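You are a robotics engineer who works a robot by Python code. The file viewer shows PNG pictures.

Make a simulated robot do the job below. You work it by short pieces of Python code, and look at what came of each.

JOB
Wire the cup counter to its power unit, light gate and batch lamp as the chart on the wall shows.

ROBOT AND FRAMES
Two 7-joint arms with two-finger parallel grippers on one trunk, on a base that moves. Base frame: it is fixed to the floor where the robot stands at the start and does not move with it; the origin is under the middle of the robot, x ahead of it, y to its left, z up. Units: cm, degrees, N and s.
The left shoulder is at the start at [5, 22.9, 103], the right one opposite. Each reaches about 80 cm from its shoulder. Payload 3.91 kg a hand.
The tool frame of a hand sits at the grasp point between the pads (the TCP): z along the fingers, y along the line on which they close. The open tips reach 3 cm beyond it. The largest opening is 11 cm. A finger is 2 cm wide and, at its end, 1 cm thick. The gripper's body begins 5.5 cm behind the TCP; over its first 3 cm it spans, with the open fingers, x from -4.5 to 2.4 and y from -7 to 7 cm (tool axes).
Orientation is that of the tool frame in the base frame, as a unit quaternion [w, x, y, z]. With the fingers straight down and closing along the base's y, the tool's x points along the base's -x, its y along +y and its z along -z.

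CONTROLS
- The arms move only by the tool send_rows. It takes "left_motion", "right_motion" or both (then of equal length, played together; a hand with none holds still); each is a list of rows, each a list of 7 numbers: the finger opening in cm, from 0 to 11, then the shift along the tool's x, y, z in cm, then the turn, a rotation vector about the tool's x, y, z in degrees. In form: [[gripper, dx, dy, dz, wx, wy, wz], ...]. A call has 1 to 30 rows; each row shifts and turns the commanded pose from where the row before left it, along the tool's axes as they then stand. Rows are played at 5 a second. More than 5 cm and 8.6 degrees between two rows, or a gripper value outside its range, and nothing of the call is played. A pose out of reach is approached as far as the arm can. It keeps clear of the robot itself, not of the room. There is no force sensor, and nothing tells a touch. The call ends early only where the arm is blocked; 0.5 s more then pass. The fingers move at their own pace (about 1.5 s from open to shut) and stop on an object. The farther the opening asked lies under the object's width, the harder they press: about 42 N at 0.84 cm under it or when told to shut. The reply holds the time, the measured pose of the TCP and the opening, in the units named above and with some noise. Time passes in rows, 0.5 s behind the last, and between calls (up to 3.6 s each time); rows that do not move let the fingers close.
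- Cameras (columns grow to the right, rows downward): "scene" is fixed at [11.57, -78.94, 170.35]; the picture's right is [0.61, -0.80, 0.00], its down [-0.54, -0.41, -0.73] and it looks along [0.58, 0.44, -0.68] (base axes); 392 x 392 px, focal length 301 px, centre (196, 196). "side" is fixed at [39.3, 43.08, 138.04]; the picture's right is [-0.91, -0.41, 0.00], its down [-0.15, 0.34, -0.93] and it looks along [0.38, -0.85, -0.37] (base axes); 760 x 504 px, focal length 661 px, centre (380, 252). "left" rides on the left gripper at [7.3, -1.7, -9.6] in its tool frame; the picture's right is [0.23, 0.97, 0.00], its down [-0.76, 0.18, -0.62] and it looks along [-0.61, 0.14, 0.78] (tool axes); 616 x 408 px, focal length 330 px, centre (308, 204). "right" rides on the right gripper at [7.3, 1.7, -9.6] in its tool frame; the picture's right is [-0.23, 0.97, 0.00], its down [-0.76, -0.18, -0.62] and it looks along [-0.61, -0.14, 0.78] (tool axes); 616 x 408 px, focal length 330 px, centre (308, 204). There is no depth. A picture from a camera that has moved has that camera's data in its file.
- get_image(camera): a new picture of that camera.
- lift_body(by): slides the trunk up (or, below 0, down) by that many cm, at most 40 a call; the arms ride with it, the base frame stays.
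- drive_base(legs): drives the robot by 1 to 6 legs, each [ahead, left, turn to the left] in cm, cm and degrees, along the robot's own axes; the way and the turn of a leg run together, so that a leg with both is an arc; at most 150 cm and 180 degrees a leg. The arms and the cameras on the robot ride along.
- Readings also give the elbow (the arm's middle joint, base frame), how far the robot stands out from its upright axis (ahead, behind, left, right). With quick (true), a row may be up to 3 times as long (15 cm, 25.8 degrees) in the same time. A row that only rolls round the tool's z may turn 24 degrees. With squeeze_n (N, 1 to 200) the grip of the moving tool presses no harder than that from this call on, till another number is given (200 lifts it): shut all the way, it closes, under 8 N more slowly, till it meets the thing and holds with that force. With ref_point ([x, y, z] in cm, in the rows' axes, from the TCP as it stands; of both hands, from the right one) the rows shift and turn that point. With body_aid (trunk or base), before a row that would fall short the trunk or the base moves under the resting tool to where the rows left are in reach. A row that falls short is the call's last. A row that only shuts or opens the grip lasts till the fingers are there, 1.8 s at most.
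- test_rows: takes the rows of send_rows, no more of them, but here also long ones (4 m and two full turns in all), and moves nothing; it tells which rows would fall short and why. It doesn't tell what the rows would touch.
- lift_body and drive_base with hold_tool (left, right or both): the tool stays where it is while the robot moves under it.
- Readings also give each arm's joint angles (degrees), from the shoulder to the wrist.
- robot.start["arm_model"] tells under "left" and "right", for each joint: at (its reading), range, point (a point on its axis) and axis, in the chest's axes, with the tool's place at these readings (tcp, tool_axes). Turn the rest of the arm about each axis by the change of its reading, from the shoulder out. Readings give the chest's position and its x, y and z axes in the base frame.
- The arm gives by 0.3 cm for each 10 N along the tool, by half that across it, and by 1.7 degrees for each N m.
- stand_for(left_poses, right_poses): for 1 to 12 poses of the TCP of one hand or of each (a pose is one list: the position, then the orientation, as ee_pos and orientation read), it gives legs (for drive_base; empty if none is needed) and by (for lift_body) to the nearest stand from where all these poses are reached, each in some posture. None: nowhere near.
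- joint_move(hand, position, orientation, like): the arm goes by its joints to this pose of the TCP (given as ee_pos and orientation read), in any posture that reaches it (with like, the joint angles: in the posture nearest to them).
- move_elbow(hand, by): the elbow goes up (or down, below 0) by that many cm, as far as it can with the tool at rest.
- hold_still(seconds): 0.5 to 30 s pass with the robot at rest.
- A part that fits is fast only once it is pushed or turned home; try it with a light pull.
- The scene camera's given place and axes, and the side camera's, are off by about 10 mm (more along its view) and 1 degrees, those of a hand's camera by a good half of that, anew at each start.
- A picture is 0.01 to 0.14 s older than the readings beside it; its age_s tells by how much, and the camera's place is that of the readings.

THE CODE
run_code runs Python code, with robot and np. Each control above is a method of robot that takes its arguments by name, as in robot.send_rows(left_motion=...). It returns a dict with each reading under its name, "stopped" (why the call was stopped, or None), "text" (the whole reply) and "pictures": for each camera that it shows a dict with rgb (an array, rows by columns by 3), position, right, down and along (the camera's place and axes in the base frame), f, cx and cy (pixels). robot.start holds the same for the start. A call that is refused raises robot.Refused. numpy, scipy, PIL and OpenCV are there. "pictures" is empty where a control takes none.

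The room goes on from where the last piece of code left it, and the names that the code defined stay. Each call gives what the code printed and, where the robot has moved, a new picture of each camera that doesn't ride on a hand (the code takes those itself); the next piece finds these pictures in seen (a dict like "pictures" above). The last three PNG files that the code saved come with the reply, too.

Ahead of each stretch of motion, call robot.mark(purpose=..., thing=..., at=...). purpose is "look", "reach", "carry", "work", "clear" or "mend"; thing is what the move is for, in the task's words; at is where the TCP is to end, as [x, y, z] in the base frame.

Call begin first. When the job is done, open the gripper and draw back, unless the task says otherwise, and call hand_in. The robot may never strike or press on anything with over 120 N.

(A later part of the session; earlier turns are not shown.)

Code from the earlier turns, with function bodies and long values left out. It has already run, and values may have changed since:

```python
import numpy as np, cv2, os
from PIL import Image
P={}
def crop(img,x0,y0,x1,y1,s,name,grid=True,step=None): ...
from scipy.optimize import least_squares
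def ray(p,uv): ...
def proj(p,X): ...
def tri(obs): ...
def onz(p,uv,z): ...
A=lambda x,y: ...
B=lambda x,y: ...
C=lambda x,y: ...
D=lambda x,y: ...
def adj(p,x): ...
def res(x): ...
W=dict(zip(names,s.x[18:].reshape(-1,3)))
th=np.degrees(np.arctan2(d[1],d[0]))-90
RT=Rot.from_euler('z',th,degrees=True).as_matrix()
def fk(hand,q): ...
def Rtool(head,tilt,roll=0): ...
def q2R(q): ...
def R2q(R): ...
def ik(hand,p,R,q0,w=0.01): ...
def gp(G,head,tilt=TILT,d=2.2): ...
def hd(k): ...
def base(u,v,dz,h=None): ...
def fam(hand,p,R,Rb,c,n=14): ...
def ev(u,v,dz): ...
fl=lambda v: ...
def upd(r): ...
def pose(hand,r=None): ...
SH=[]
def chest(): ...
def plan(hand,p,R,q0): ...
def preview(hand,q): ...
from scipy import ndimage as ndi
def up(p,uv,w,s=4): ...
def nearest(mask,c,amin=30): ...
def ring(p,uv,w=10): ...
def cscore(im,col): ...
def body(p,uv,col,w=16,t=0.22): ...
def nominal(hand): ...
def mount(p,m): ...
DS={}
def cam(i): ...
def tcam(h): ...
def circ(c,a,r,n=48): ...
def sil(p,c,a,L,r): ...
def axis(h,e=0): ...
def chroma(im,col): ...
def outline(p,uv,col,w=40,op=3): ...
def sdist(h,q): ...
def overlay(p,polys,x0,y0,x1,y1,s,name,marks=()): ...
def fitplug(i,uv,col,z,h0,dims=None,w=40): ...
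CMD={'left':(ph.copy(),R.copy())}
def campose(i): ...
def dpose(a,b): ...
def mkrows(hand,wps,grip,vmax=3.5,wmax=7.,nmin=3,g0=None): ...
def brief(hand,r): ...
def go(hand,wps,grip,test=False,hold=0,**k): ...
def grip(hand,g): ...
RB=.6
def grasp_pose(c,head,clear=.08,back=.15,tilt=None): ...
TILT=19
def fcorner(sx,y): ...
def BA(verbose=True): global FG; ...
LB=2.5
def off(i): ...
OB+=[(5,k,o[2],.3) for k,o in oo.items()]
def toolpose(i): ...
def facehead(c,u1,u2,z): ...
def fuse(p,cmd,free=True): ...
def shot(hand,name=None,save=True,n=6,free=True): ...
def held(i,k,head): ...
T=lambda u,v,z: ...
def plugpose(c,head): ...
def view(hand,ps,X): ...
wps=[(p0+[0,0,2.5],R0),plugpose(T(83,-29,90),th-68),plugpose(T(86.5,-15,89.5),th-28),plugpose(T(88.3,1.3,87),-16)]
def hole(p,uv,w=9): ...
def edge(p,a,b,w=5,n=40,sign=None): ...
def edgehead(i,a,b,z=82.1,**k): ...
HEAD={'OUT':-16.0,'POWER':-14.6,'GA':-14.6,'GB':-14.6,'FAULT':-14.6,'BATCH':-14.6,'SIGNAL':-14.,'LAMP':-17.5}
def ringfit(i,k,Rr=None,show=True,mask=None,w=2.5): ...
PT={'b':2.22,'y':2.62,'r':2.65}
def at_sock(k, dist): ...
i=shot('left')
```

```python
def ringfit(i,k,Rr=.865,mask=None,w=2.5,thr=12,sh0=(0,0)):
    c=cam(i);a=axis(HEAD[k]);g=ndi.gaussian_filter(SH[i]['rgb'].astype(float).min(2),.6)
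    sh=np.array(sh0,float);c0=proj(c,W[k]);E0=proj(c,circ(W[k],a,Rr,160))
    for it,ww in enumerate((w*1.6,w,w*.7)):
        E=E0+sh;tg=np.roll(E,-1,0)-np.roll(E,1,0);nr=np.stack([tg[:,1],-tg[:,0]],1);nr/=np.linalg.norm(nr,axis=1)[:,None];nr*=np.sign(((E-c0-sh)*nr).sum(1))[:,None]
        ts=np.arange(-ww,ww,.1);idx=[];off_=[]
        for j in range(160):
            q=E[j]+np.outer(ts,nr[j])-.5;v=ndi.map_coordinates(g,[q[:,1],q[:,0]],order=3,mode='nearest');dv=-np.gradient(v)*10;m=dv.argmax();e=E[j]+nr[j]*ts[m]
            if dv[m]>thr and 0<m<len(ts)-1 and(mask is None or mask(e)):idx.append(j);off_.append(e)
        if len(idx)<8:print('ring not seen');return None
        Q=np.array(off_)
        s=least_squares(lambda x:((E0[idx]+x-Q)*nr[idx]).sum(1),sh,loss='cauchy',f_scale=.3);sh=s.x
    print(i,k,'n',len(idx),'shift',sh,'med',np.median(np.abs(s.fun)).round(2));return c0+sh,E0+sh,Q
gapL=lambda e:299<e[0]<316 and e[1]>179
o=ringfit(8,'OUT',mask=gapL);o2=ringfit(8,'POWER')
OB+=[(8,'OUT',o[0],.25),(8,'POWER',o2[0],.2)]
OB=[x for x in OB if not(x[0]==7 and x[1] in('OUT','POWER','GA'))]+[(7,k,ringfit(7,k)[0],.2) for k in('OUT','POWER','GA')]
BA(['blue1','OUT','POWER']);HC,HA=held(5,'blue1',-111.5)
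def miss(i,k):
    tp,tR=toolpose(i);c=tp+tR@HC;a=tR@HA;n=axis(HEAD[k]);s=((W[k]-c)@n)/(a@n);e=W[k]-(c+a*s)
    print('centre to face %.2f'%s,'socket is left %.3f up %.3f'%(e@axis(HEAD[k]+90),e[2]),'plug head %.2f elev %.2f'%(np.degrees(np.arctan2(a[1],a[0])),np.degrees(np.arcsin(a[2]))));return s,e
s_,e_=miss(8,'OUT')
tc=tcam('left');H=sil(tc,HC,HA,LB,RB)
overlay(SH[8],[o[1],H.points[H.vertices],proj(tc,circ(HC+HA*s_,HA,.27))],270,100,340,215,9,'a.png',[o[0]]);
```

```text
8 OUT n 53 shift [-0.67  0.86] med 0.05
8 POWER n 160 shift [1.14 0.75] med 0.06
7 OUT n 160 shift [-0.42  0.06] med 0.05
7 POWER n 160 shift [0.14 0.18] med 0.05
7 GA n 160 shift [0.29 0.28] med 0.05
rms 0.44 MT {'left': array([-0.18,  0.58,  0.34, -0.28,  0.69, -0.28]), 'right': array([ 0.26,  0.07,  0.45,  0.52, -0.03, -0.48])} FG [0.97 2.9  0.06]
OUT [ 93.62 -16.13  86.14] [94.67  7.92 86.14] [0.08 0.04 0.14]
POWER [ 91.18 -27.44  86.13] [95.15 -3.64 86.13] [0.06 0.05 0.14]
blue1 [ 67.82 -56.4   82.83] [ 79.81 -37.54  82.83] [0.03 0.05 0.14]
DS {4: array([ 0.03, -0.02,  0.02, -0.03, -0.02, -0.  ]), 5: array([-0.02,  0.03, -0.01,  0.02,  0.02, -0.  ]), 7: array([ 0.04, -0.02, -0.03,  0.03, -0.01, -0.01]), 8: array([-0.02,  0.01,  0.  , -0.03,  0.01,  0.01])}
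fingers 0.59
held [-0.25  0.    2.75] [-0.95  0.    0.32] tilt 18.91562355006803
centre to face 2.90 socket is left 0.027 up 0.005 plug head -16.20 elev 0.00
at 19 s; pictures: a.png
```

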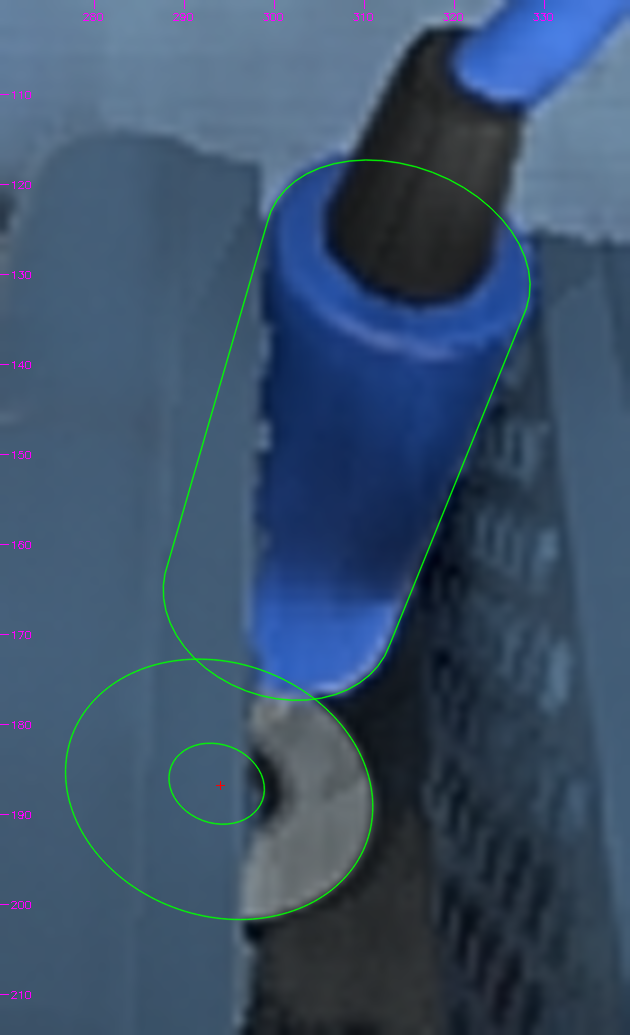

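```python
robot.mark(purpose='work',thing='blue lead plug into POWER UNIT OUT',at=fl(at_sock('OUT',1.25)[0]))
p0,R0=CMD['left'];n=axis(HEAD['OUT'])
go('left',[(p0+e_+n*.3,R0),(p0+e_+n*1.2,R0)],0,vmax=.35)
i=shot('left',free=False,save=False)
def lookfit(i,k,others=(),mask=gapL,name='a.png'):
    h=SH[i]['hand'];obs=[]
    for kk in(k,)+tuple(others):
        o=ringfit(i,kk,mask=mask if kk==k else None)
        if o:obs.append((kk,o))
    # pose shift (position only) that explains the rings
    def f(x):
        DS[i]=np.r_[x,0,0,0];return np.r_[np.concatenate([(proj(cam(i),W[kk])-o[0])/.25 for kk,o in obs]) if obs else [],x/.07]
    s=least_squares(f,np.zeros(3));f(s.x);print('shift',s.x,'true-cmd (tab)',(toolpose(i)[0]-CMD[h][0])@RT)
    s_,e_=miss(i,k);tc=tcam(h);H=sil(tc,HC,HA,LB,RB);x0=270 if h=='left' else 275
    overlay(SH[i],[o[1] for kk,o in obs]+[H.points[H.vertices],proj(tc,circ(HC+HA*s_,HA,.22))],x0,95,x0+75,220,8,name,[o[0] for kk,o in obs]);return s_,e_,obs
lookfit(i,'OUT',['POWER']);
```

```text
t 20.9 stopped None pos [ 90.82 -15.33  88.87] tab [91.76  7.99 88.87] err [-0.12 -0.02  0.2 ] [ 0.25  0.05 -0.16] grip 1.09 q [88.3, 43.2, -91.7, 72.7, 80.0, -70.6, 30.7] elb [ 58.9   21.42 108.4 ]
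shot 9 left [ 90.82 -15.33  88.87] grain 6.64
  fused-cmd [-0.13 -0.04  0.12] [ 0.26  0.05 -0.19]
9 OUT n 33 shift [-1.8   1.52] med 0.05
9 POWER n 160 shift [-1.9   0.95] med 0.05
shift [-0.02  0.08 -0.06] true-cmd (tab) [-0.16  0.    0.06]
centre to face 1.84 socket is left -0.044 up -0.060 plug head -16.19 elev -0.12
at 21 s; pictures: scene, side, a.png
```

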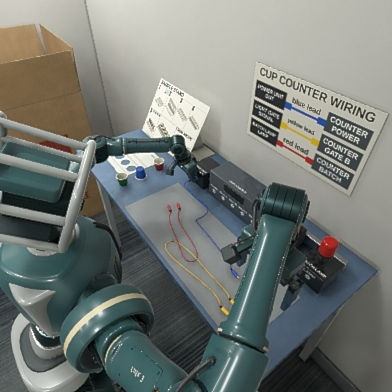

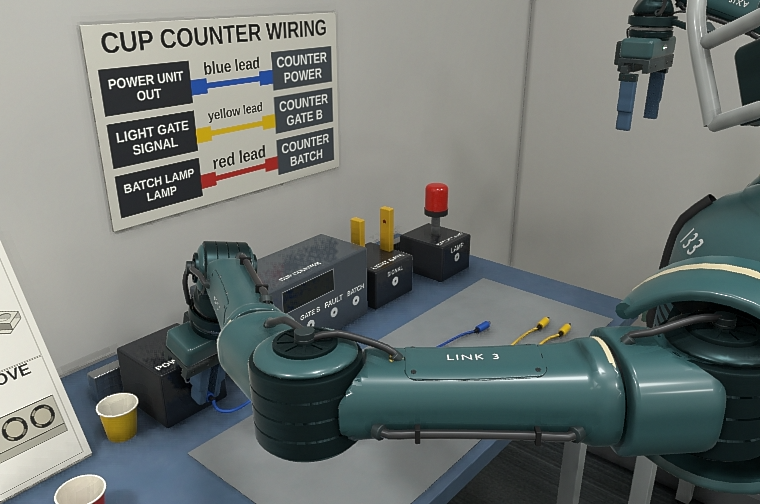

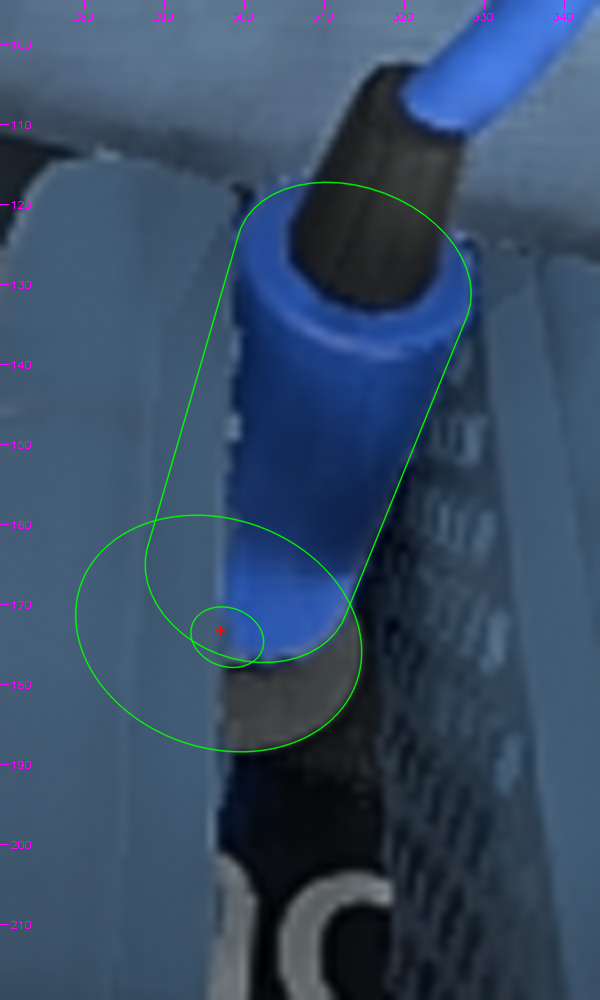

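```python
p0,R0=CMD['left']
go('left',[(p0+n*.78,R0)],0,vmax=.3,hold=1)
i=shot('left',free=False,save=False)
gapL2=lambda e:299<e[0]<316 and e[1]>176
lookfit(i,'OUT',['POWER'],mask=gapL2);
crop(seen['side']['rgb'],150,330,270,440,8,'b.png') if False else None
ps=robot.get_image(camera='side')['pictures']['side'];crop(ps['rgb'],150,330,270,440,8,'b.png');
```

```text
t 22.1 stopped None pos [ 91.27 -15.45  88.82] tab [92.22  7.99 88.82] err [-0.42  0.08  0.15] [ 0.27  0.28 -0.05] grip 1.09 q [88.2, 41.9, -91.5, 70.2, 80.5, -70.9, 29.5] elb [ 59.24  20.95 107.93]
shot 10 left [ 91.27 -15.45  88.82] grain 1.16
  fused-cmd [-0.34  0.07  0.12] [ 0.27  0.29 -0.1 ]
10 OUT n 28 shift [-0.5   1.47] med 0.15
10 POWER n 160 shift [-0.91  1.22] med 0.05
shift [-0.02  0.02 -0.06] true-cmd (tab) [-0.36  0.    0.06]
centre to face 1.27 socket is left -0.040 up -0.050 plug head -16.10 elev -0.35
at 22 s; pictures: scene, side, a.png, b.png
```

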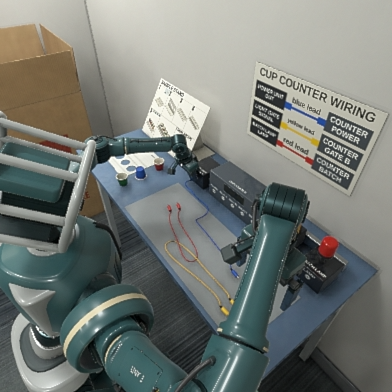

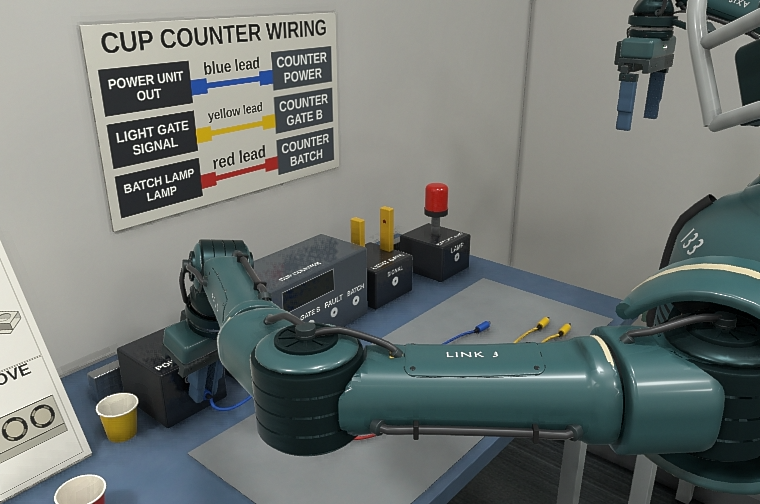

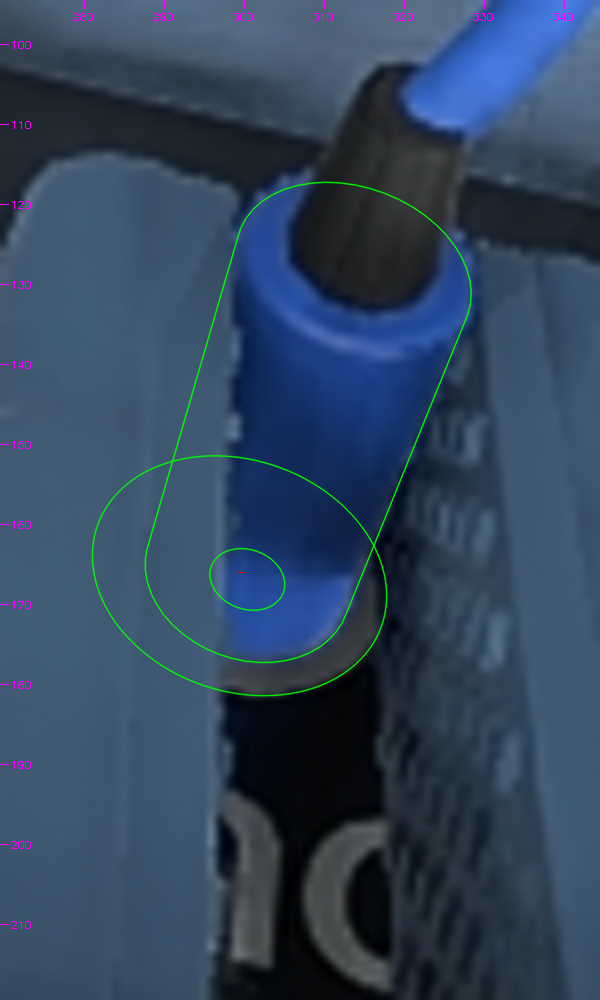

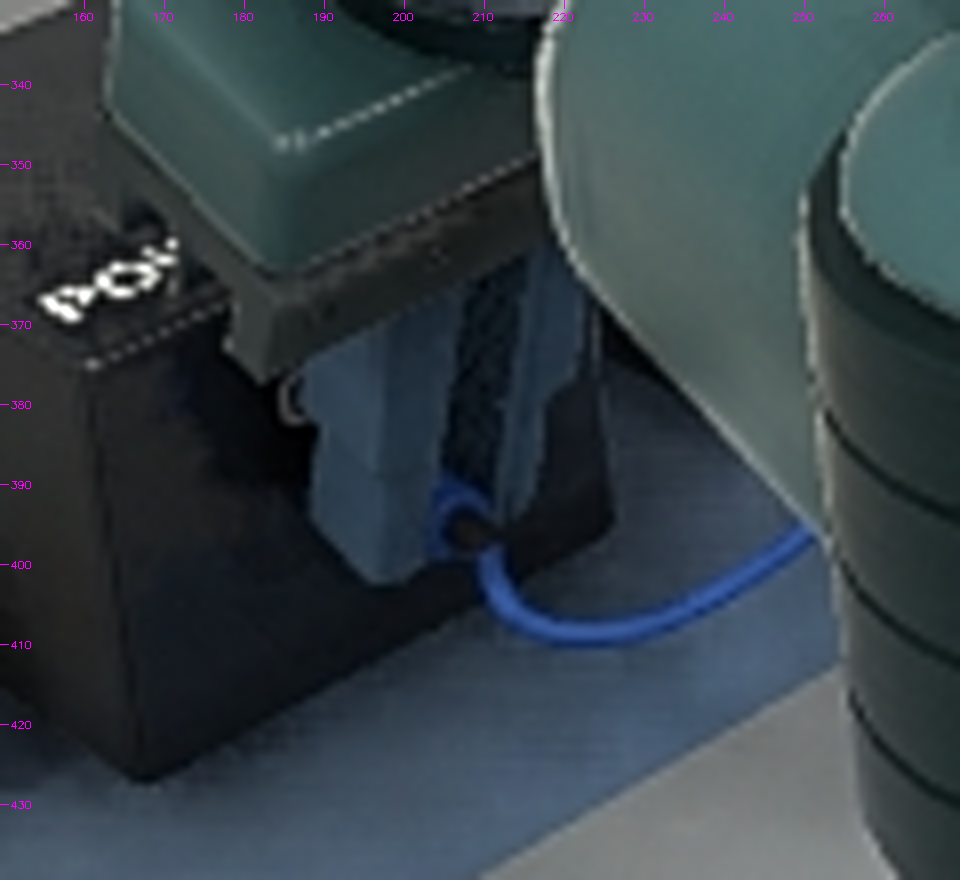

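```python
p0,R0=CMD['left']
go('left',[(p0+n*.2,R0)],0,vmax=.3,nmin=2)
i=shot('left',free=False,save=False);lookfit(i,'OUT',['POWER'],mask=gapL2,name='a.png');
go('left',[(p0-n*.44,R0)],0,vmax=.3,nmin=3)
i=shot('left',free=False,save=False);lookfit(i,'OUT',['POWER'],mask=gapL2,name='b.png');
for j in(10,11,12):print(j,ringfit(j,'POWER')[0],ringfit(j,'OUT',mask=gapL2)[0])
```

```text
t 22.8 stopped None pos [ 91.28 -15.45  88.83] tab [92.23  7.99 88.83] err [-0.6   0.13  0.16] [ 0.32  0.5  -0.17] grip 1.09 q [88.2, 41.7, -91.4, 69.7, 80.7, -71.1, 29.2] elb [ 59.46  20.96 108.18]
shot 11 left [ 91.28 -15.45  88.83] grain 4.61
  fused-cmd [-0.53  0.13  0.1 ] [ 0.37  0.6  -0.18]
11 OUT n 28 shift [-0.21  0.58] med 0.1
11 POWER n 160 shift [-0.8   0.03] med 0.06
shift [ 0.02  0.01 -0.03] true-cmd (tab) [-0.53  0.    0.07]
centre to face 1.25 socket is left -0.035 up -0.048 plug head -16.17 elev -0.67
t 23.9 stopped None pos [ 91.26 -15.43  88.8 ] tab [92.21  8.   88.8 ] err [-0.01 -0.02  0.13] [ 0.23 -0.08 -0.17] grip 1.09 q [88.1, 42.4, -91.3, 71.1, 80.0, -70.5, 29.9] elb [ 59.13  21.33 108.57]
shot 12 left [ 91.26 -15.43  88.8 ] grain 2.41
  fused-cmd [-0.01 -0.01  0.09] [ 0.26 -0.09 -0.27]
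12 OUT n 28 shift [0.07 0.13] med 0.08
12 POWER n 160 shift [-1.33 -1.12] med 0.14
shift [ 0.07 -0.01 -0.03] true-cmd (tab) [ 0.07 -0.01  0.05]
centre to face 1.27 socket is left -0.041 up -0.061 plug head -16.27 elev 0.01
10 POWER n 160 shift [ 0.02 -0.12] med 0.06
10 OUT n 28 shift [-0.04  0.13] med 0.14
10 [ 31.5  123.82] [300.06 166.45]
11 POWER n 160 shift [ 0.02 -0.21] med 0.06
11 OUT n 28 shift [-0.04  0.21] med 0.12
11 [ 31.48 123.81] [300.26 166.32]
12 POWER n 160 shift [ 0.04 -0.47] med 0.05
12 OUT n 28 shift [-0.1   0.45] med 0.06
12 [ 31.82 123.98] [300.02 166.51]
at 24 s; pictures: scene, side, a.png, b.png
```

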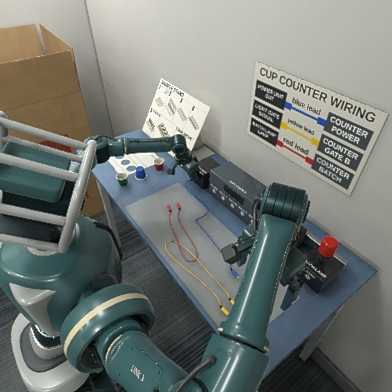

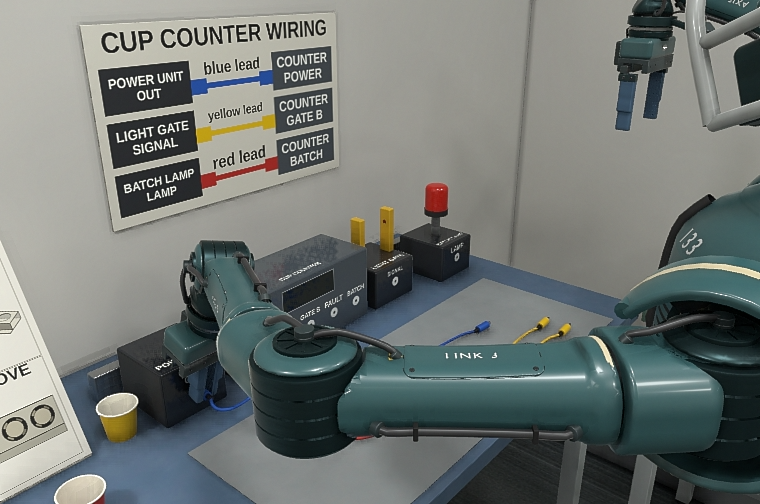

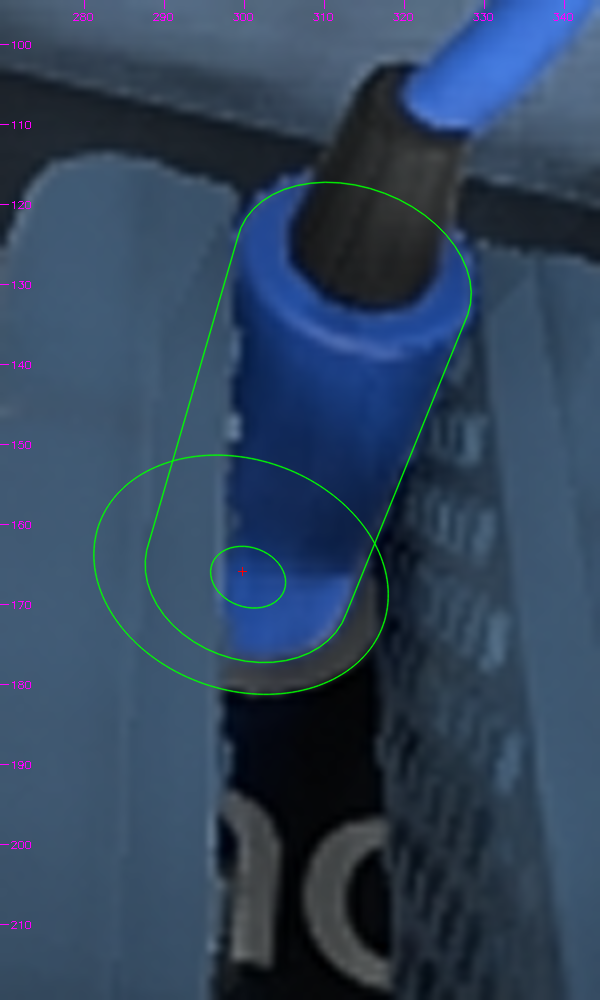

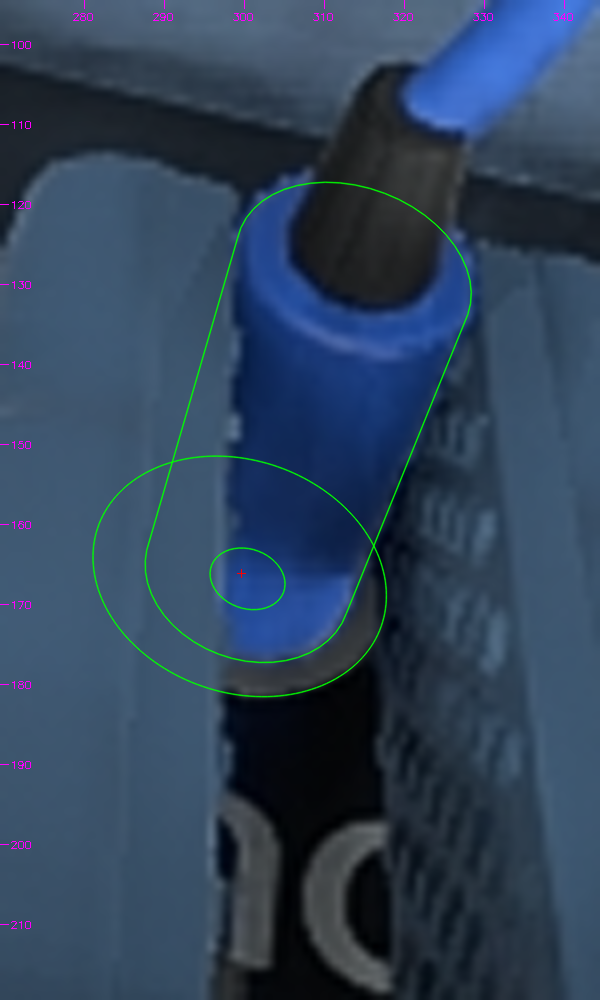

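```python
def fixed(c='side',n=5):
    ps=[robot.get_image(camera=c)['pictures'][c] for i in range(n)];p=dict(cam(c));p['rgb']=np.mean([q['rgb'].astype(float) for q in ps],0).astype(np.uint8);return p
ps=fixed();print(body(ps,proj(ps,W['blue2']),'b',14,.4),body(P['side'],proj(ps,W['blue2']),'b',14,.4))
def release(hand,nxt,thing,gopen=2.8):
    p0,R0=CMD[hand];pu=p0-R0[:,2]*4.5
    robot.mark(purpose='clear',thing=thing,at=fl(pu))
    grip(hand,gopen);return pu,R0
pu,R0=release('left',None,'blue lead plug in OUT')
pg,Rg=grasp_pose(W['blue2'],-111.3,clear=.05)
pre=(pg+[0,0,2.4]-axis(-111.3)*.6,Rg)
wps=[(pu,R0),(T(85,-8,96),Rtool(th-28,TILT)),(T(78.5,-27,94),Rtool(th-75,TILT)),pre]
go('left',wps,2.8,test=True)
robot.mark(purpose='reach',thing='second blue lead plug',at=fl(pg))
go('left',wps,2.8,vmax=3.5,wmax=7)
i=shot('left');print(proj(cam(i),W['blue2']))
o=fitplug(i,proj(cam(i),W['blue2']),'b',W['blue2'][2],-111.3,w=45);print(W['blue2'])
overlay(SH[i],[o[3]],230,60,390,200,6,'a.png',[o[2]]);
```

```text
[483.96 326.2 ] [484.17 326.35]
t 24.7 stopped None pos [ 91.39 -15.39  88.57] tab [92.32  8.07 88.57] err [ 0.12  0.02 -0.1 ] [ 0.13 -0.27  0.3 ] grip 2.82 q [88.0, 42.4, -91.3, 70.9, 79.8, -70.5, 30.4] elb [ 59.02  21.19 108.29]
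19 every row is in reach
t 29.0 stopped None pos [ 64.9  -53.44  87.74] tab [ 76.25 -35.41  87.74] err [ 0.08 -0.   -0.02] [-0.12  0.02  0.07] grip 2.82 q [84.9, -2.6, -88.6, 67.2, 93.2, -72.4, -27.2] elb [ 64.96  -1.54 106.27]
shot 13 left [ 64.9  -53.44  87.74] grain 3.2
  fused-cmd [ 0.03 -0.04 -0.07] [-0.01  0.03  0.04]
[307.26 119.5 ]
13 b c [ 64.21 -55.07  82.81] head -111.54 dims [2.53 0.61] med 0.12
[ 64.2  -55.03  82.81]
at 29 s; pictures: scene, side, left.png, a.png
```

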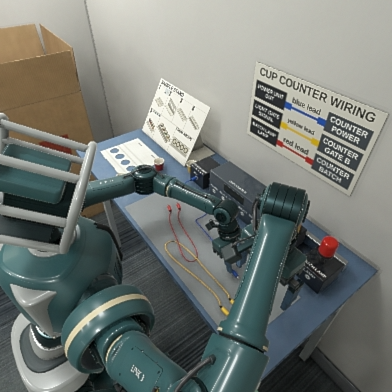

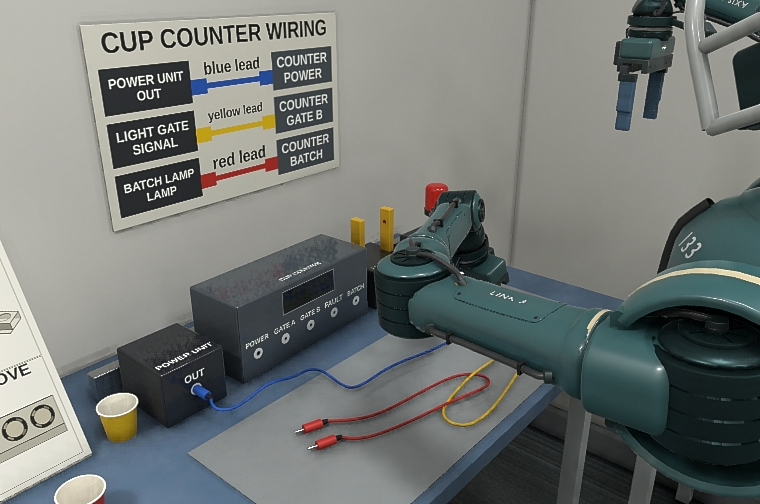

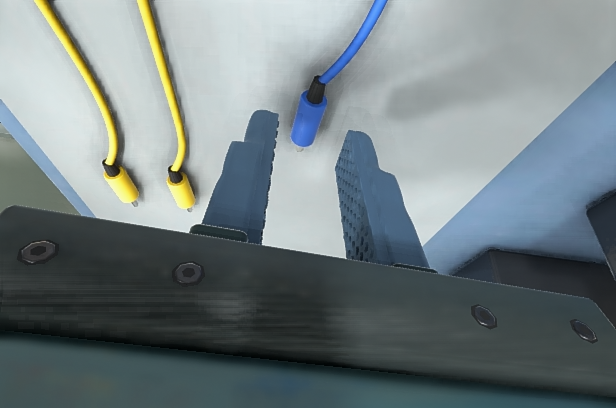

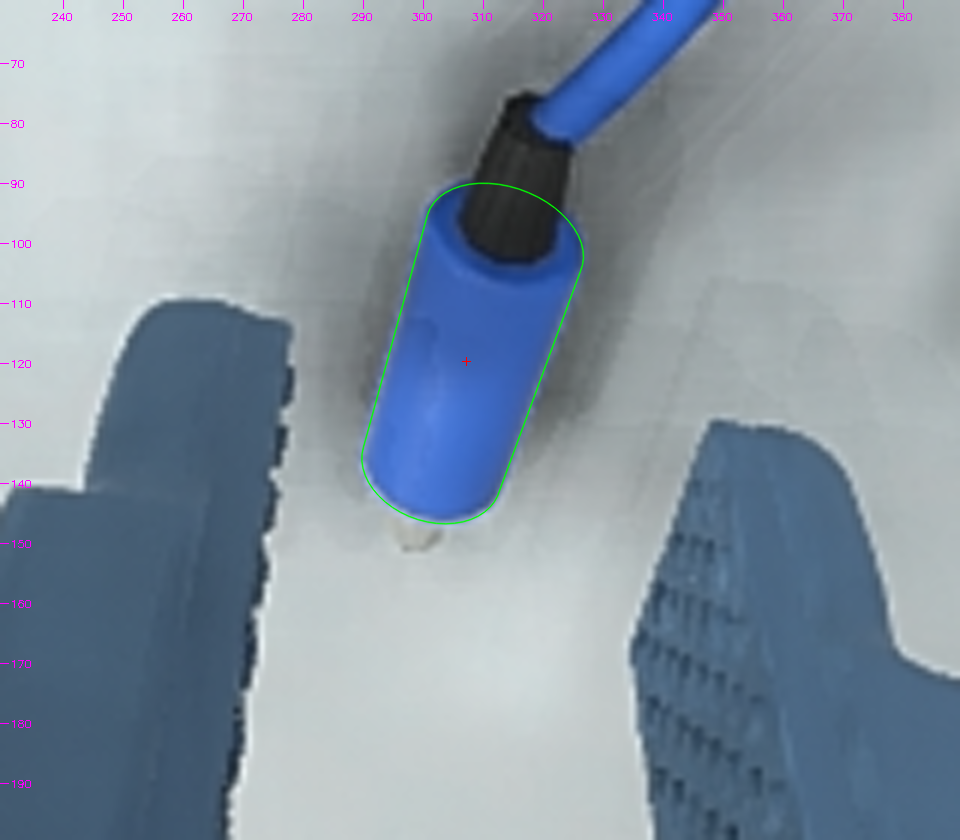

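```python
OB.append((13,'blue2',o[2],.3))
for k in('yel1','yel2'):
    oy=fitplug(13,proj(cam(13),W[k]),'y',W[k][2],-103,w=35);OB.append((13,k,oy[2],.4))
def pick(hand,k,head,col,clear=.04):
    pg,Rg=grasp_pose(W[k],head,clear=clear)
    go(hand,[(pg+[0,0,.05],Rg)],2.8,vmax=1.0)
    i=shot(hand,save=False);o=fitplug(i,proj(cam(i),W[k]),col,W[k][2],head,w=45)
    a=overlay(SH[i],[o[3]],240,80,380,210,5,'a.png',[o[2]])
    grip(hand,0)
    j=shot(hand,save=False,free=False);b=crop(SH[j]['rgb'],240,80,380,210,5,'a.png');Image.fromarray(np.hstack([a,b])).save('a.png')
    return i,j,o
i,j,o=pick('left','blue2',-111.4,'b')
OB.append((i,'blue2',o[2],.3));BA(['blue2','yel1','yel2','POWER','GB']);HC,HA=held(i,'blue2',-111.4)
```

```text
13 y c [ 54.98 -60.61  82.82] head -101.76 dims [2.55 0.58] med 0.21
13 y c [ 51.18 -59.79  82.82] head -102.72 dims [2.52 0.56] med 0.24
t 30.5 stopped None pos [ 64.55 -54.2   85.31] tab [ 76.1  -36.24  85.31] err [-0.06 -0.2  -0.09] [-0.12  0.02  0.17] grip 2.82 q [82.7, -4.0, -90.6, 65.2, 92.2, -69.9, -28.0] elb [ 65.07  -2.55 105.06]
shot 14 left [ 64.55 -54.2   85.31] grain 3.06
  fused-cmd [-0.   -0.07 -0.08] [-0.07  0.    0.17]
14 b c [ 64.22 -54.95  82.81] head -111.79 dims [2.5 0.6] med 0.13
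t 31.2 stopped None pos [ 64.54 -54.2   85.31] tab [ 76.09 -36.24  85.31] err [-0.07 -0.2  -0.09] [-0.12  0.02  0.17] grip 1.09 q [82.7, -3.9, -90.6, 65.3, 92.2, -69.9, -27.9] elb [ 65.07  -2.55 105.06]
shot 15 left [ 64.54 -54.2   85.31] grain 6.18
  fused-cmd [-0.01 -0.13 -0.11] [-0.08  0.    0.2 ]
rms 0.45 MT {'left': array([-0.18,  0.57,  0.36, -0.28,  0.69, -0.28]), 'right': array([ 0.26,  0.06,  0.46,  0.51, -0.01, -0.47])} FG [0.97 2.91 0.06]
GB [ 88.36 -38.32  86.12] [ 95.15 -14.88  86.12] [0.05 0.05 0.14]
POWER [ 91.19 -27.44  86.11] [95.16 -3.64 86.11] [0.06 0.05 0.14]
blue2 [ 64.21 -55.01  82.8 ] [ 75.98 -37.11  82.8 ] [0.03 0.04 0.14]
yel1 [ 55.06 -60.55  82.81] [ 68.51 -44.77  82.81] [0.04 0.05 0.14]
yel2 [ 51.28 -59.71  82.81] [ 64.64 -44.9   82.81] [0.05 0.05 0.14]
DS {7: array([ 0.04, -0.02, -0.03,  0.03, -0.01, -0.02]), 8: array([-0.02,  0.01,  0.01, -0.03,  0.01,  0.01]), 13: array([-0.01,  0.  , -0.04,  0.02, -0.01,  0.03]), 14: array([ 0.  , -0.02,  0.03, -0.03,  0.  ,  0.  ])}
fingers 0.58
held [-0.11  0.    2.73] [-0.95  0.    0.33] tilt 19.088194574643968
at 31 s; pictures: scene, side, a.png
```

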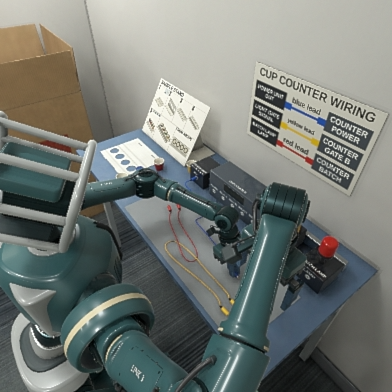

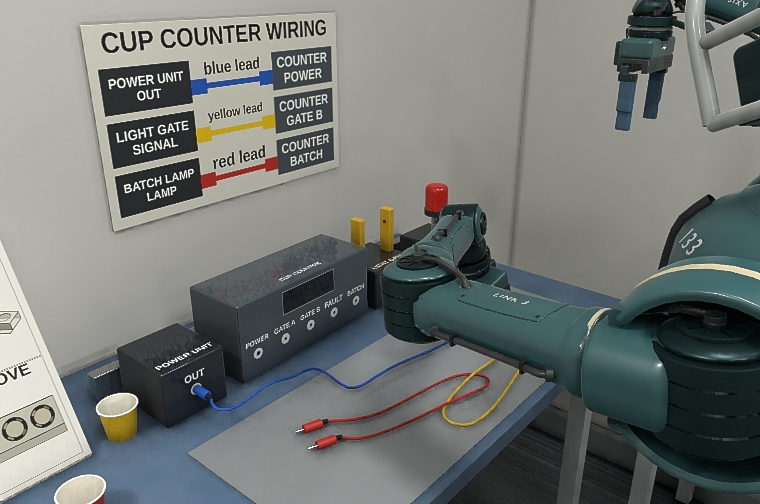

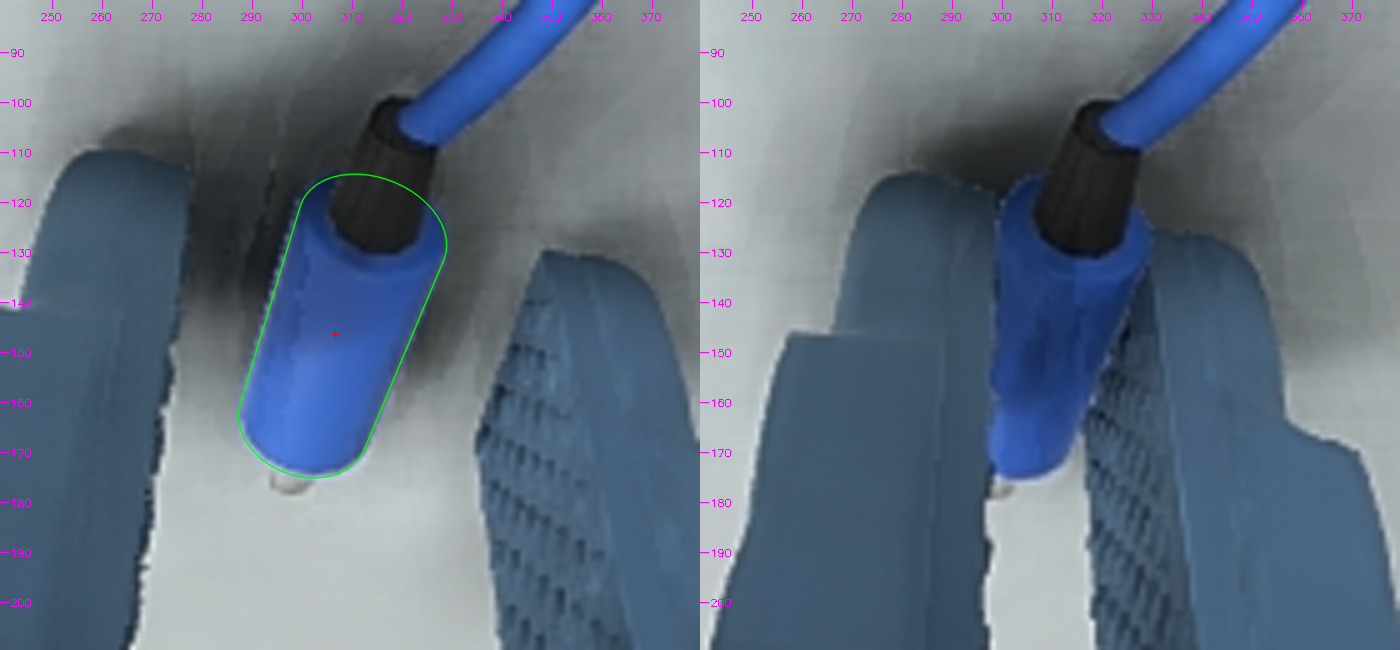

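```python
p0,R0=CMD['left'];k='POWER'
robot.mark(purpose='carry',thing='blue lead plug to COUNTER POWER',at=fl(at_sock(k,1.25)[0]))
wps=[(p0+[0,0,2.5],R0),plugpose(T(81,-29,89.5),th-68),plugpose(T(86,-15,89),th-25),plugpose(T(89.8,-5,86.7),th-2),at_sock(k,PT['b']+.6)]
go('left',wps,0,vmax=3.0,wmax=6.5,hold=1)
i=shot('left')
s_,e_,obs=lookfit(i,k,['GA','GB'])
```

```text
t 35.4 stopped None pos [ 87.51 -26.38  88.56] tab [91.33 -3.54 88.56] err [ 0.02  0.1  -0.09] [ 0.15  0.14 -0.06] grip 1.09 q [90.1, 30.9, -94.5, 74.5, 77.3, -72.5, 47.1] elb [ 62.42  16.09 108.57]
shot 16 left [ 87.51 -26.38  88.56] grain 1.82
  fused-cmd [ 0.02  0.02 -0.13] [ 0.09  0.12 -0.09]
16 POWER n 49 shift [-1.14  0.04] med 0.05
16 GA n 160 shift [-1.05  0.16] med 0.05
16 GB n 160 shift [-1.03  0.41] med 0.05
shift [-0.01  0.06 -0.  ] true-cmd (tab) [-0.01  0.08 -0.13]
centre to face 2.84 socket is left -0.075 up 0.137 plug head -14.69 elev -0.14
at 35 s; pictures: scene, side, left.png, a.png
```

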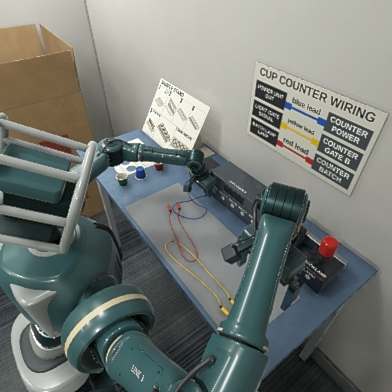

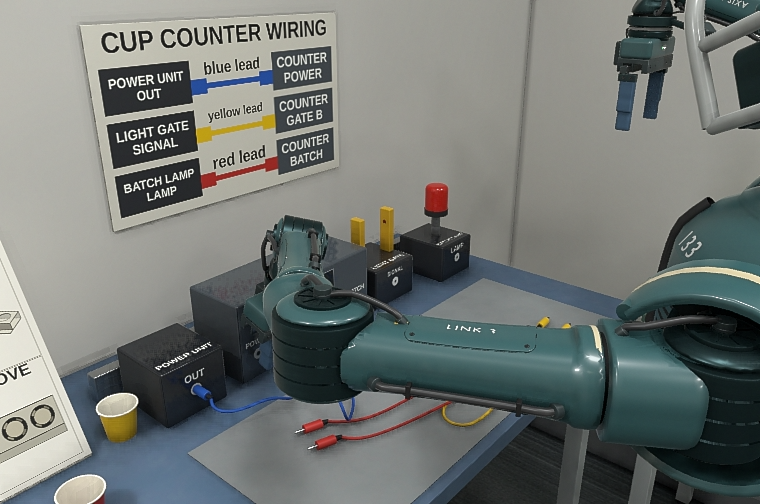

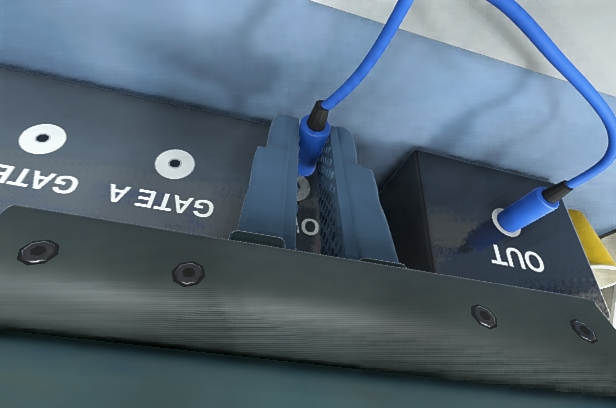

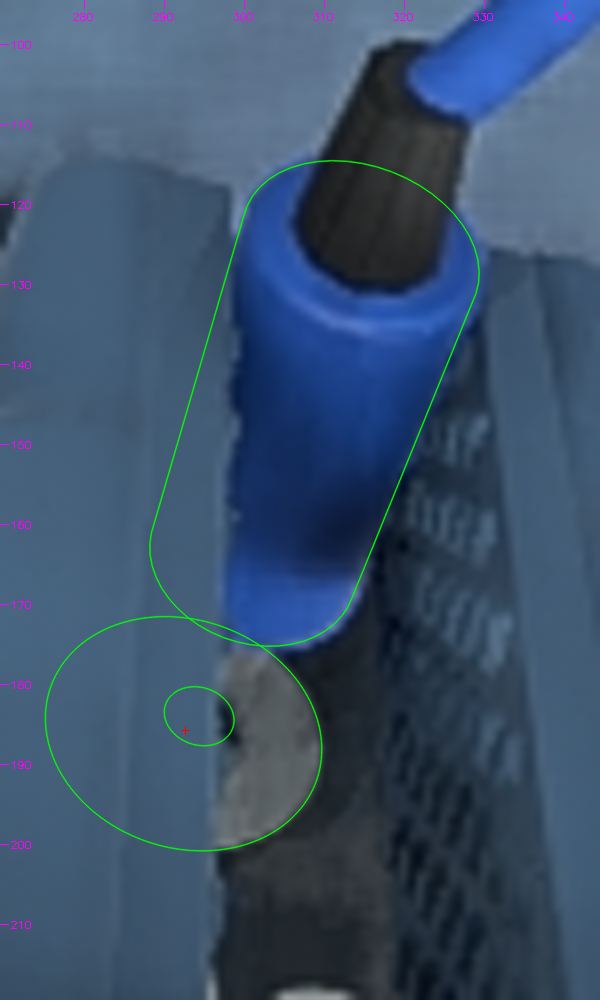

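```python
def heldfit(i,col,thr=4):
    h=SH[i]['hand'];tc=tcam(h);g=ndi.gaussian_filter(chroma(SH[i]['rgb'].astype(float),col),.6)
    def model(x):
        a=HA+np.array([0,x[2],0]);return sil(tc,HC+HA*x[0]+np.array([0,x[1],0]),a/np.linalg.norm(a),LB,RB)
    H=model([0,0,0]);V=H.points[H.vertices];V=np.vstack([V,V[:1]]);sl=np.r_[0,np.cumsum(np.linalg.norm(np.diff(V,axis=0),axis=1))];t=np.arange(0,sl[-1],1.);E=np.stack([np.interp(t,sl,V[:,0]),np.interp(t,sl,V[:,1])],1)
    Q=[];ts=np.arange(-3,3,.1)
    for e in E:
        if(h=='left' and e[0]<301)or(h=='right' and e[0]>RLIM) or e[1]<proj(tc,HC-HA*LB/2)[1]+1:continue
        nr=H.equations[(e@H.equations[:,:2].T+H.equations[:,2]).argmax(),:2];q=e+np.outer(ts,nr)-.5;v=ndi.map_coordinates(g,[q[:,1],q[:,0]],order=3);dv=-np.gradient(v)*10;m=dv.argmax()
        if dv[m]>thr and 0<m<len(ts)-1:Q.append(e+nr*ts[m])
    Q=np.array(Q);s=least_squares(lambda x:np.r_[sdist(model(x),Q),x[2]/.03],np.zeros(3)+1e-3,loss='cauchy',f_scale=.4,diff_step=1e-2,x_scale=.05)
    print(i,'held shift along %.3f side %.3f yaw %.2f deg; tip side %.3f'%(s.x[0],s.x[1],np.degrees(s.x[2]),s.x[1]+2.2*s.x[2]),'n',len(Q),'med',np.median(np.abs(s.fun)).round(2));return s.x
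RLIM=315
OB+=[(16,kk,o[0],.25) for kk,o in obs];BA(['POWER','GB'])
HC,HA=held(5,'blue1',-111.5);heldfit(6,'b');heldfit(7,'b');heldfit(8,'b');heldfit(12,'b');miss(8,'OUT')
HC,HA=held(14,'blue2',-111.4);heldfit(15,'b');hx=heldfit(16,'b');s_,e_=miss(16,'POWER')
```

```text
rms 0.44 MT {'left': array([-0.18,  0.57,  0.37, -0.28,  0.68, -0.26]), 'right': array([ 0.26,  0.05,  0.47,  0.52, -0.03, -0.46])} FG [0.97 2.92 0.06]
GB [ 88.37 -38.34  86.11] [ 95.17 -14.9   86.11] [0.04 0.05 0.13]
POWER [ 91.2  -27.46  86.09] [95.18 -3.66 86.09] [0.05 0.04 0.14]
DS {8: array([-0.02, -0.  ,  0.01, -0.03,  0.01,  0.01]), 13: array([-0.01, -0.  , -0.04,  0.02, -0.01,  0.03]), 14: array([ 0.  , -0.02,  0.03, -0.03,  0.  ,  0.  ]), 16: array([-0.01,  0.03, -0.  ,  0.03,  0.  ,  0.  ])}
fingers 0.59
held [-0.25  0.    2.77] [-0.95  0.    0.32] tilt 18.913549505870325
6 held shift along -0.060 side -0.019 yaw 0.08 deg; tip side -0.016 n 59 med 0.09
7 held shift along -0.053 side -0.003 yaw -0.46 deg; tip side -0.020 n 59 med 0.08
8 held shift along -0.044 side -0.000 yaw -0.11 deg; tip side -0.005 n 59 med 0.07
12 held shift along -0.039 side -0.002 yaw -0.24 deg; tip side -0.011 n 59 med 0.05
centre to face 2.92 socket is left 0.028 up -0.013 plug head -16.21 elev 0.01
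held [-0.12  0.    2.75] [-0.95  0.    0.33] tilt 19.087713547292935
15 held shift along 0.004 side 0.005 yaw 0.42 deg; tip side 0.021 n 60 med 0.1
16 held shift along 0.030 side 0.020 yaw 0.07 deg; tip side 0.023 n 60 med 0.15
centre to face 2.84 socket is left -0.074 up 0.134 plug head -14.69 elev -0.14
at 35 s; pictures: none, as the robot has not moved
```

```python
def start_in(hand,k,s_,left,upc,col,thing,depth=.5):
    p0,R0=CMD[hand];n=axis(HEAD[k]);e=axis(HEAD[k]+90)*left+np.array([0,0,upc])
    robot.mark(purpose='work',thing=thing,at=fl(at_sock(k,1.25)[0]))
    d=s_-PT[col]+depth
    go(hand,[(p0+e+n*.2,R0),(p0+e+n*d,R0)],0,vmax=.35)
    return s_-d
rem=start_in('left','POWER',s_,-.10,.11,'b','blue lead plug into COUNTER POWER');print('commanded dist',rem)
i=shot('left',free=False,save=False);s_,e_,obs=lookfit(i,'POWER',['GA'],mask=gapL2);heldfit(i,'b');
```

```text
t 37.0 stopped None pos [ 88.47 -26.85  88.84] tab [92.38 -3.75 88.84] err [-0.08  0.    0.08] [-0.04  0.42 -0.09] grip 1.09 q [90.1, 29.1, -95.0, 70.6, 78.7, -71.8, 45.1] elb [ 62.9   15.42 109.14]
commanded dist 1.7200000000000002
shot 17 left [ 88.47 -26.85  88.84] grain 1.13
  fused-cmd [-0.04  0.07 -0.05] [-0.    0.41 -0.05]
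17 POWER n 32 shift [-0.91  1.48] med 0.06
17 GA n 160 shift [-0.48  1.65] med 0.05
shift [-0.07  0.04 -0.03] true-cmd (tab) [-0.14  0.07 -0.08]
centre to face 1.87 socket is left 0.014 up -0.010 plug head -14.65 elev -0.40
17 held shift along 0.033 side 0.020 yaw 0.06 deg; tip side 0.022 n 60 med 0.15
at 37 s; pictures: scene, side, a.png
```

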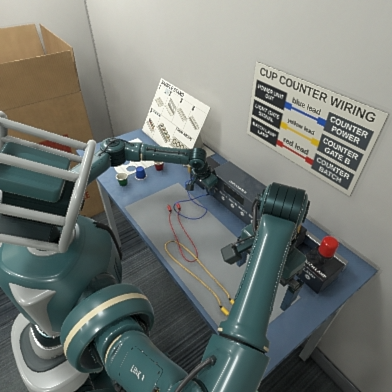

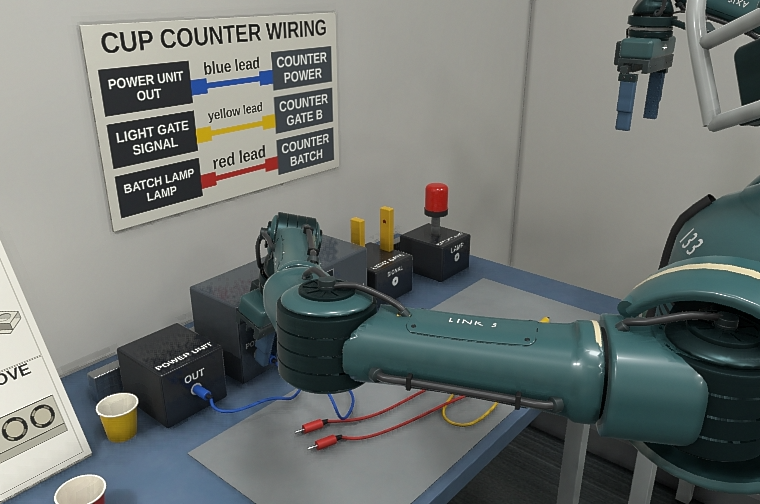

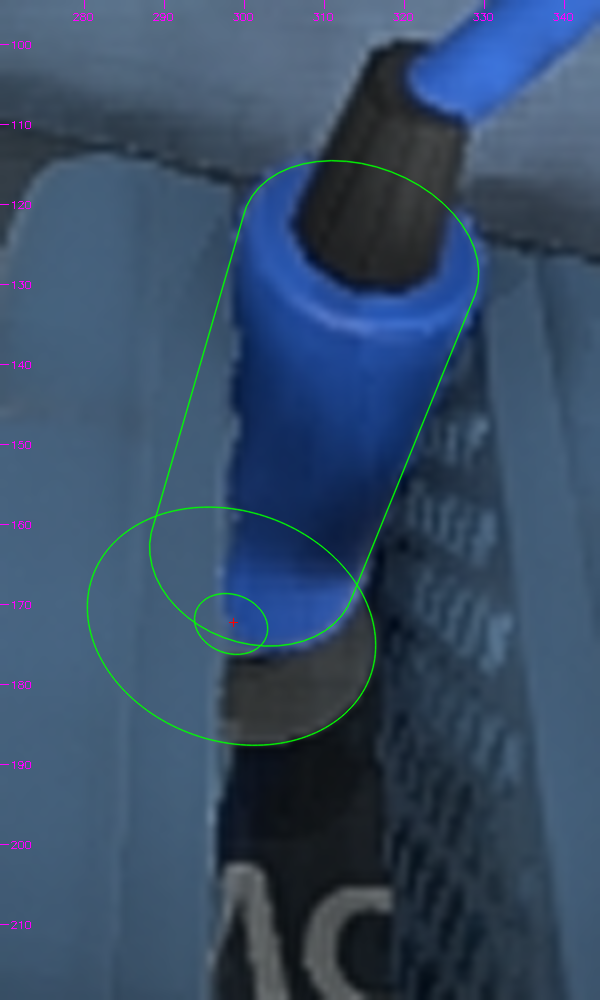

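```python
def home(hand,k,rem,others,mask,col,over=.48):
    p0,R0=CMD[hand];n=axis(HEAD[k])
    go(hand,[(p0+n*(rem-1.25+over),R0)],0,vmax=.3,hold=1)
    i=shot(hand,free=False,save=False);s1,e1,ob1=lookfit(i,k,others,mask=mask,name='a.png');heldfit(i,col)
    return s1,ob1
def tug(hand,k,lag,others,mask,col):
    p0,R0=CMD[hand];n=axis(HEAD[k])
    go(hand,[(p0-n*(lag+.09),R0)],0,vmax=.3,nmin=3)
    i=shot(hand,free=False,save=False);s2,e2,ob2=lookfit(i,k,others,mask=mask,name='b.png');return s2,ob2
gapL3=lambda e:299<e[0]<316 and e[1]>175
s1,ob1=home('left','POWER',rem,['GA'],gapL3,'b')
if s1<1.36:
    s2,ob2=tug('left','POWER',s1-(1.25-.48),['GA'],gapL3,'b');print([(a[0],a[1][0],b[1][0]) for a,b in zip(ob1,ob2)])
```

```text
t 38.4 stopped None pos [ 89.   -27.02  88.72] tab [92.93 -3.78 88.72] err [-0.47  0.07 -0.04] [0.29 0.73 0.31] grip 1.09 q [89.9, 27.6, -94.6, 67.6, 79.2, -72.2, 43.5] elb [ 63.14  14.27 108.64]
shot 18 left [ 89.   -27.02  88.72] grain 2.26
  fused-cmd [-0.44  0.19 -0.07] [0.36 0.75 0.21]
18 POWER n 25 shift [0.16 0.29] med 0.12
18 GA n 160 shift [0.83 0.28] med 0.05
shift [-0.05 -0.01  0.03] true-cmd (tab) [-0.52  0.05 -0.04]
centre to face 1.32 socket is left 0.012 up -0.040 plug head -14.39 elev -0.81
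18 held shift along 0.023 side 0.022 yaw 0.20 deg; tip side 0.030 n 60 med 0.13
t 39.6 stopped None pos [ 88.96 -27.    88.68] tab [92.89 -3.77 88.68] err [ 0.11 -0.07 -0.08] [ 0.07 -0.19  0.17] grip 1.09 q [89.9, 28.5, -94.6, 69.3, 78.2, -71.5, 44.5] elb [ 63.05  14.74 108.94]
shot 19 left [ 88.96 -27.    88.68] grain 5.08
  fused-cmd [ 0.09  0.   -0.06] [-0.01 -0.11  0.05]
19 POWER n 26 shift [-0.93  0.45] med 0.05
19 GA n 160 shift [-1.07  0.06] med 0.06
shift [ 0.01  0.04 -0.02] true-cmd (tab) [ 0.08  0.06 -0.08]
centre to face 1.32 socket is left 0.015 up -0.036 plug head -14.55 elev 0.10
[('POWER', array([301.55, 165.27]), array([301.66, 165.45])), ('GA', array([174.65, 139.23]), array([174.74, 139.17]))]
at 40 s; pictures: scene, side, a.png, b.png
```

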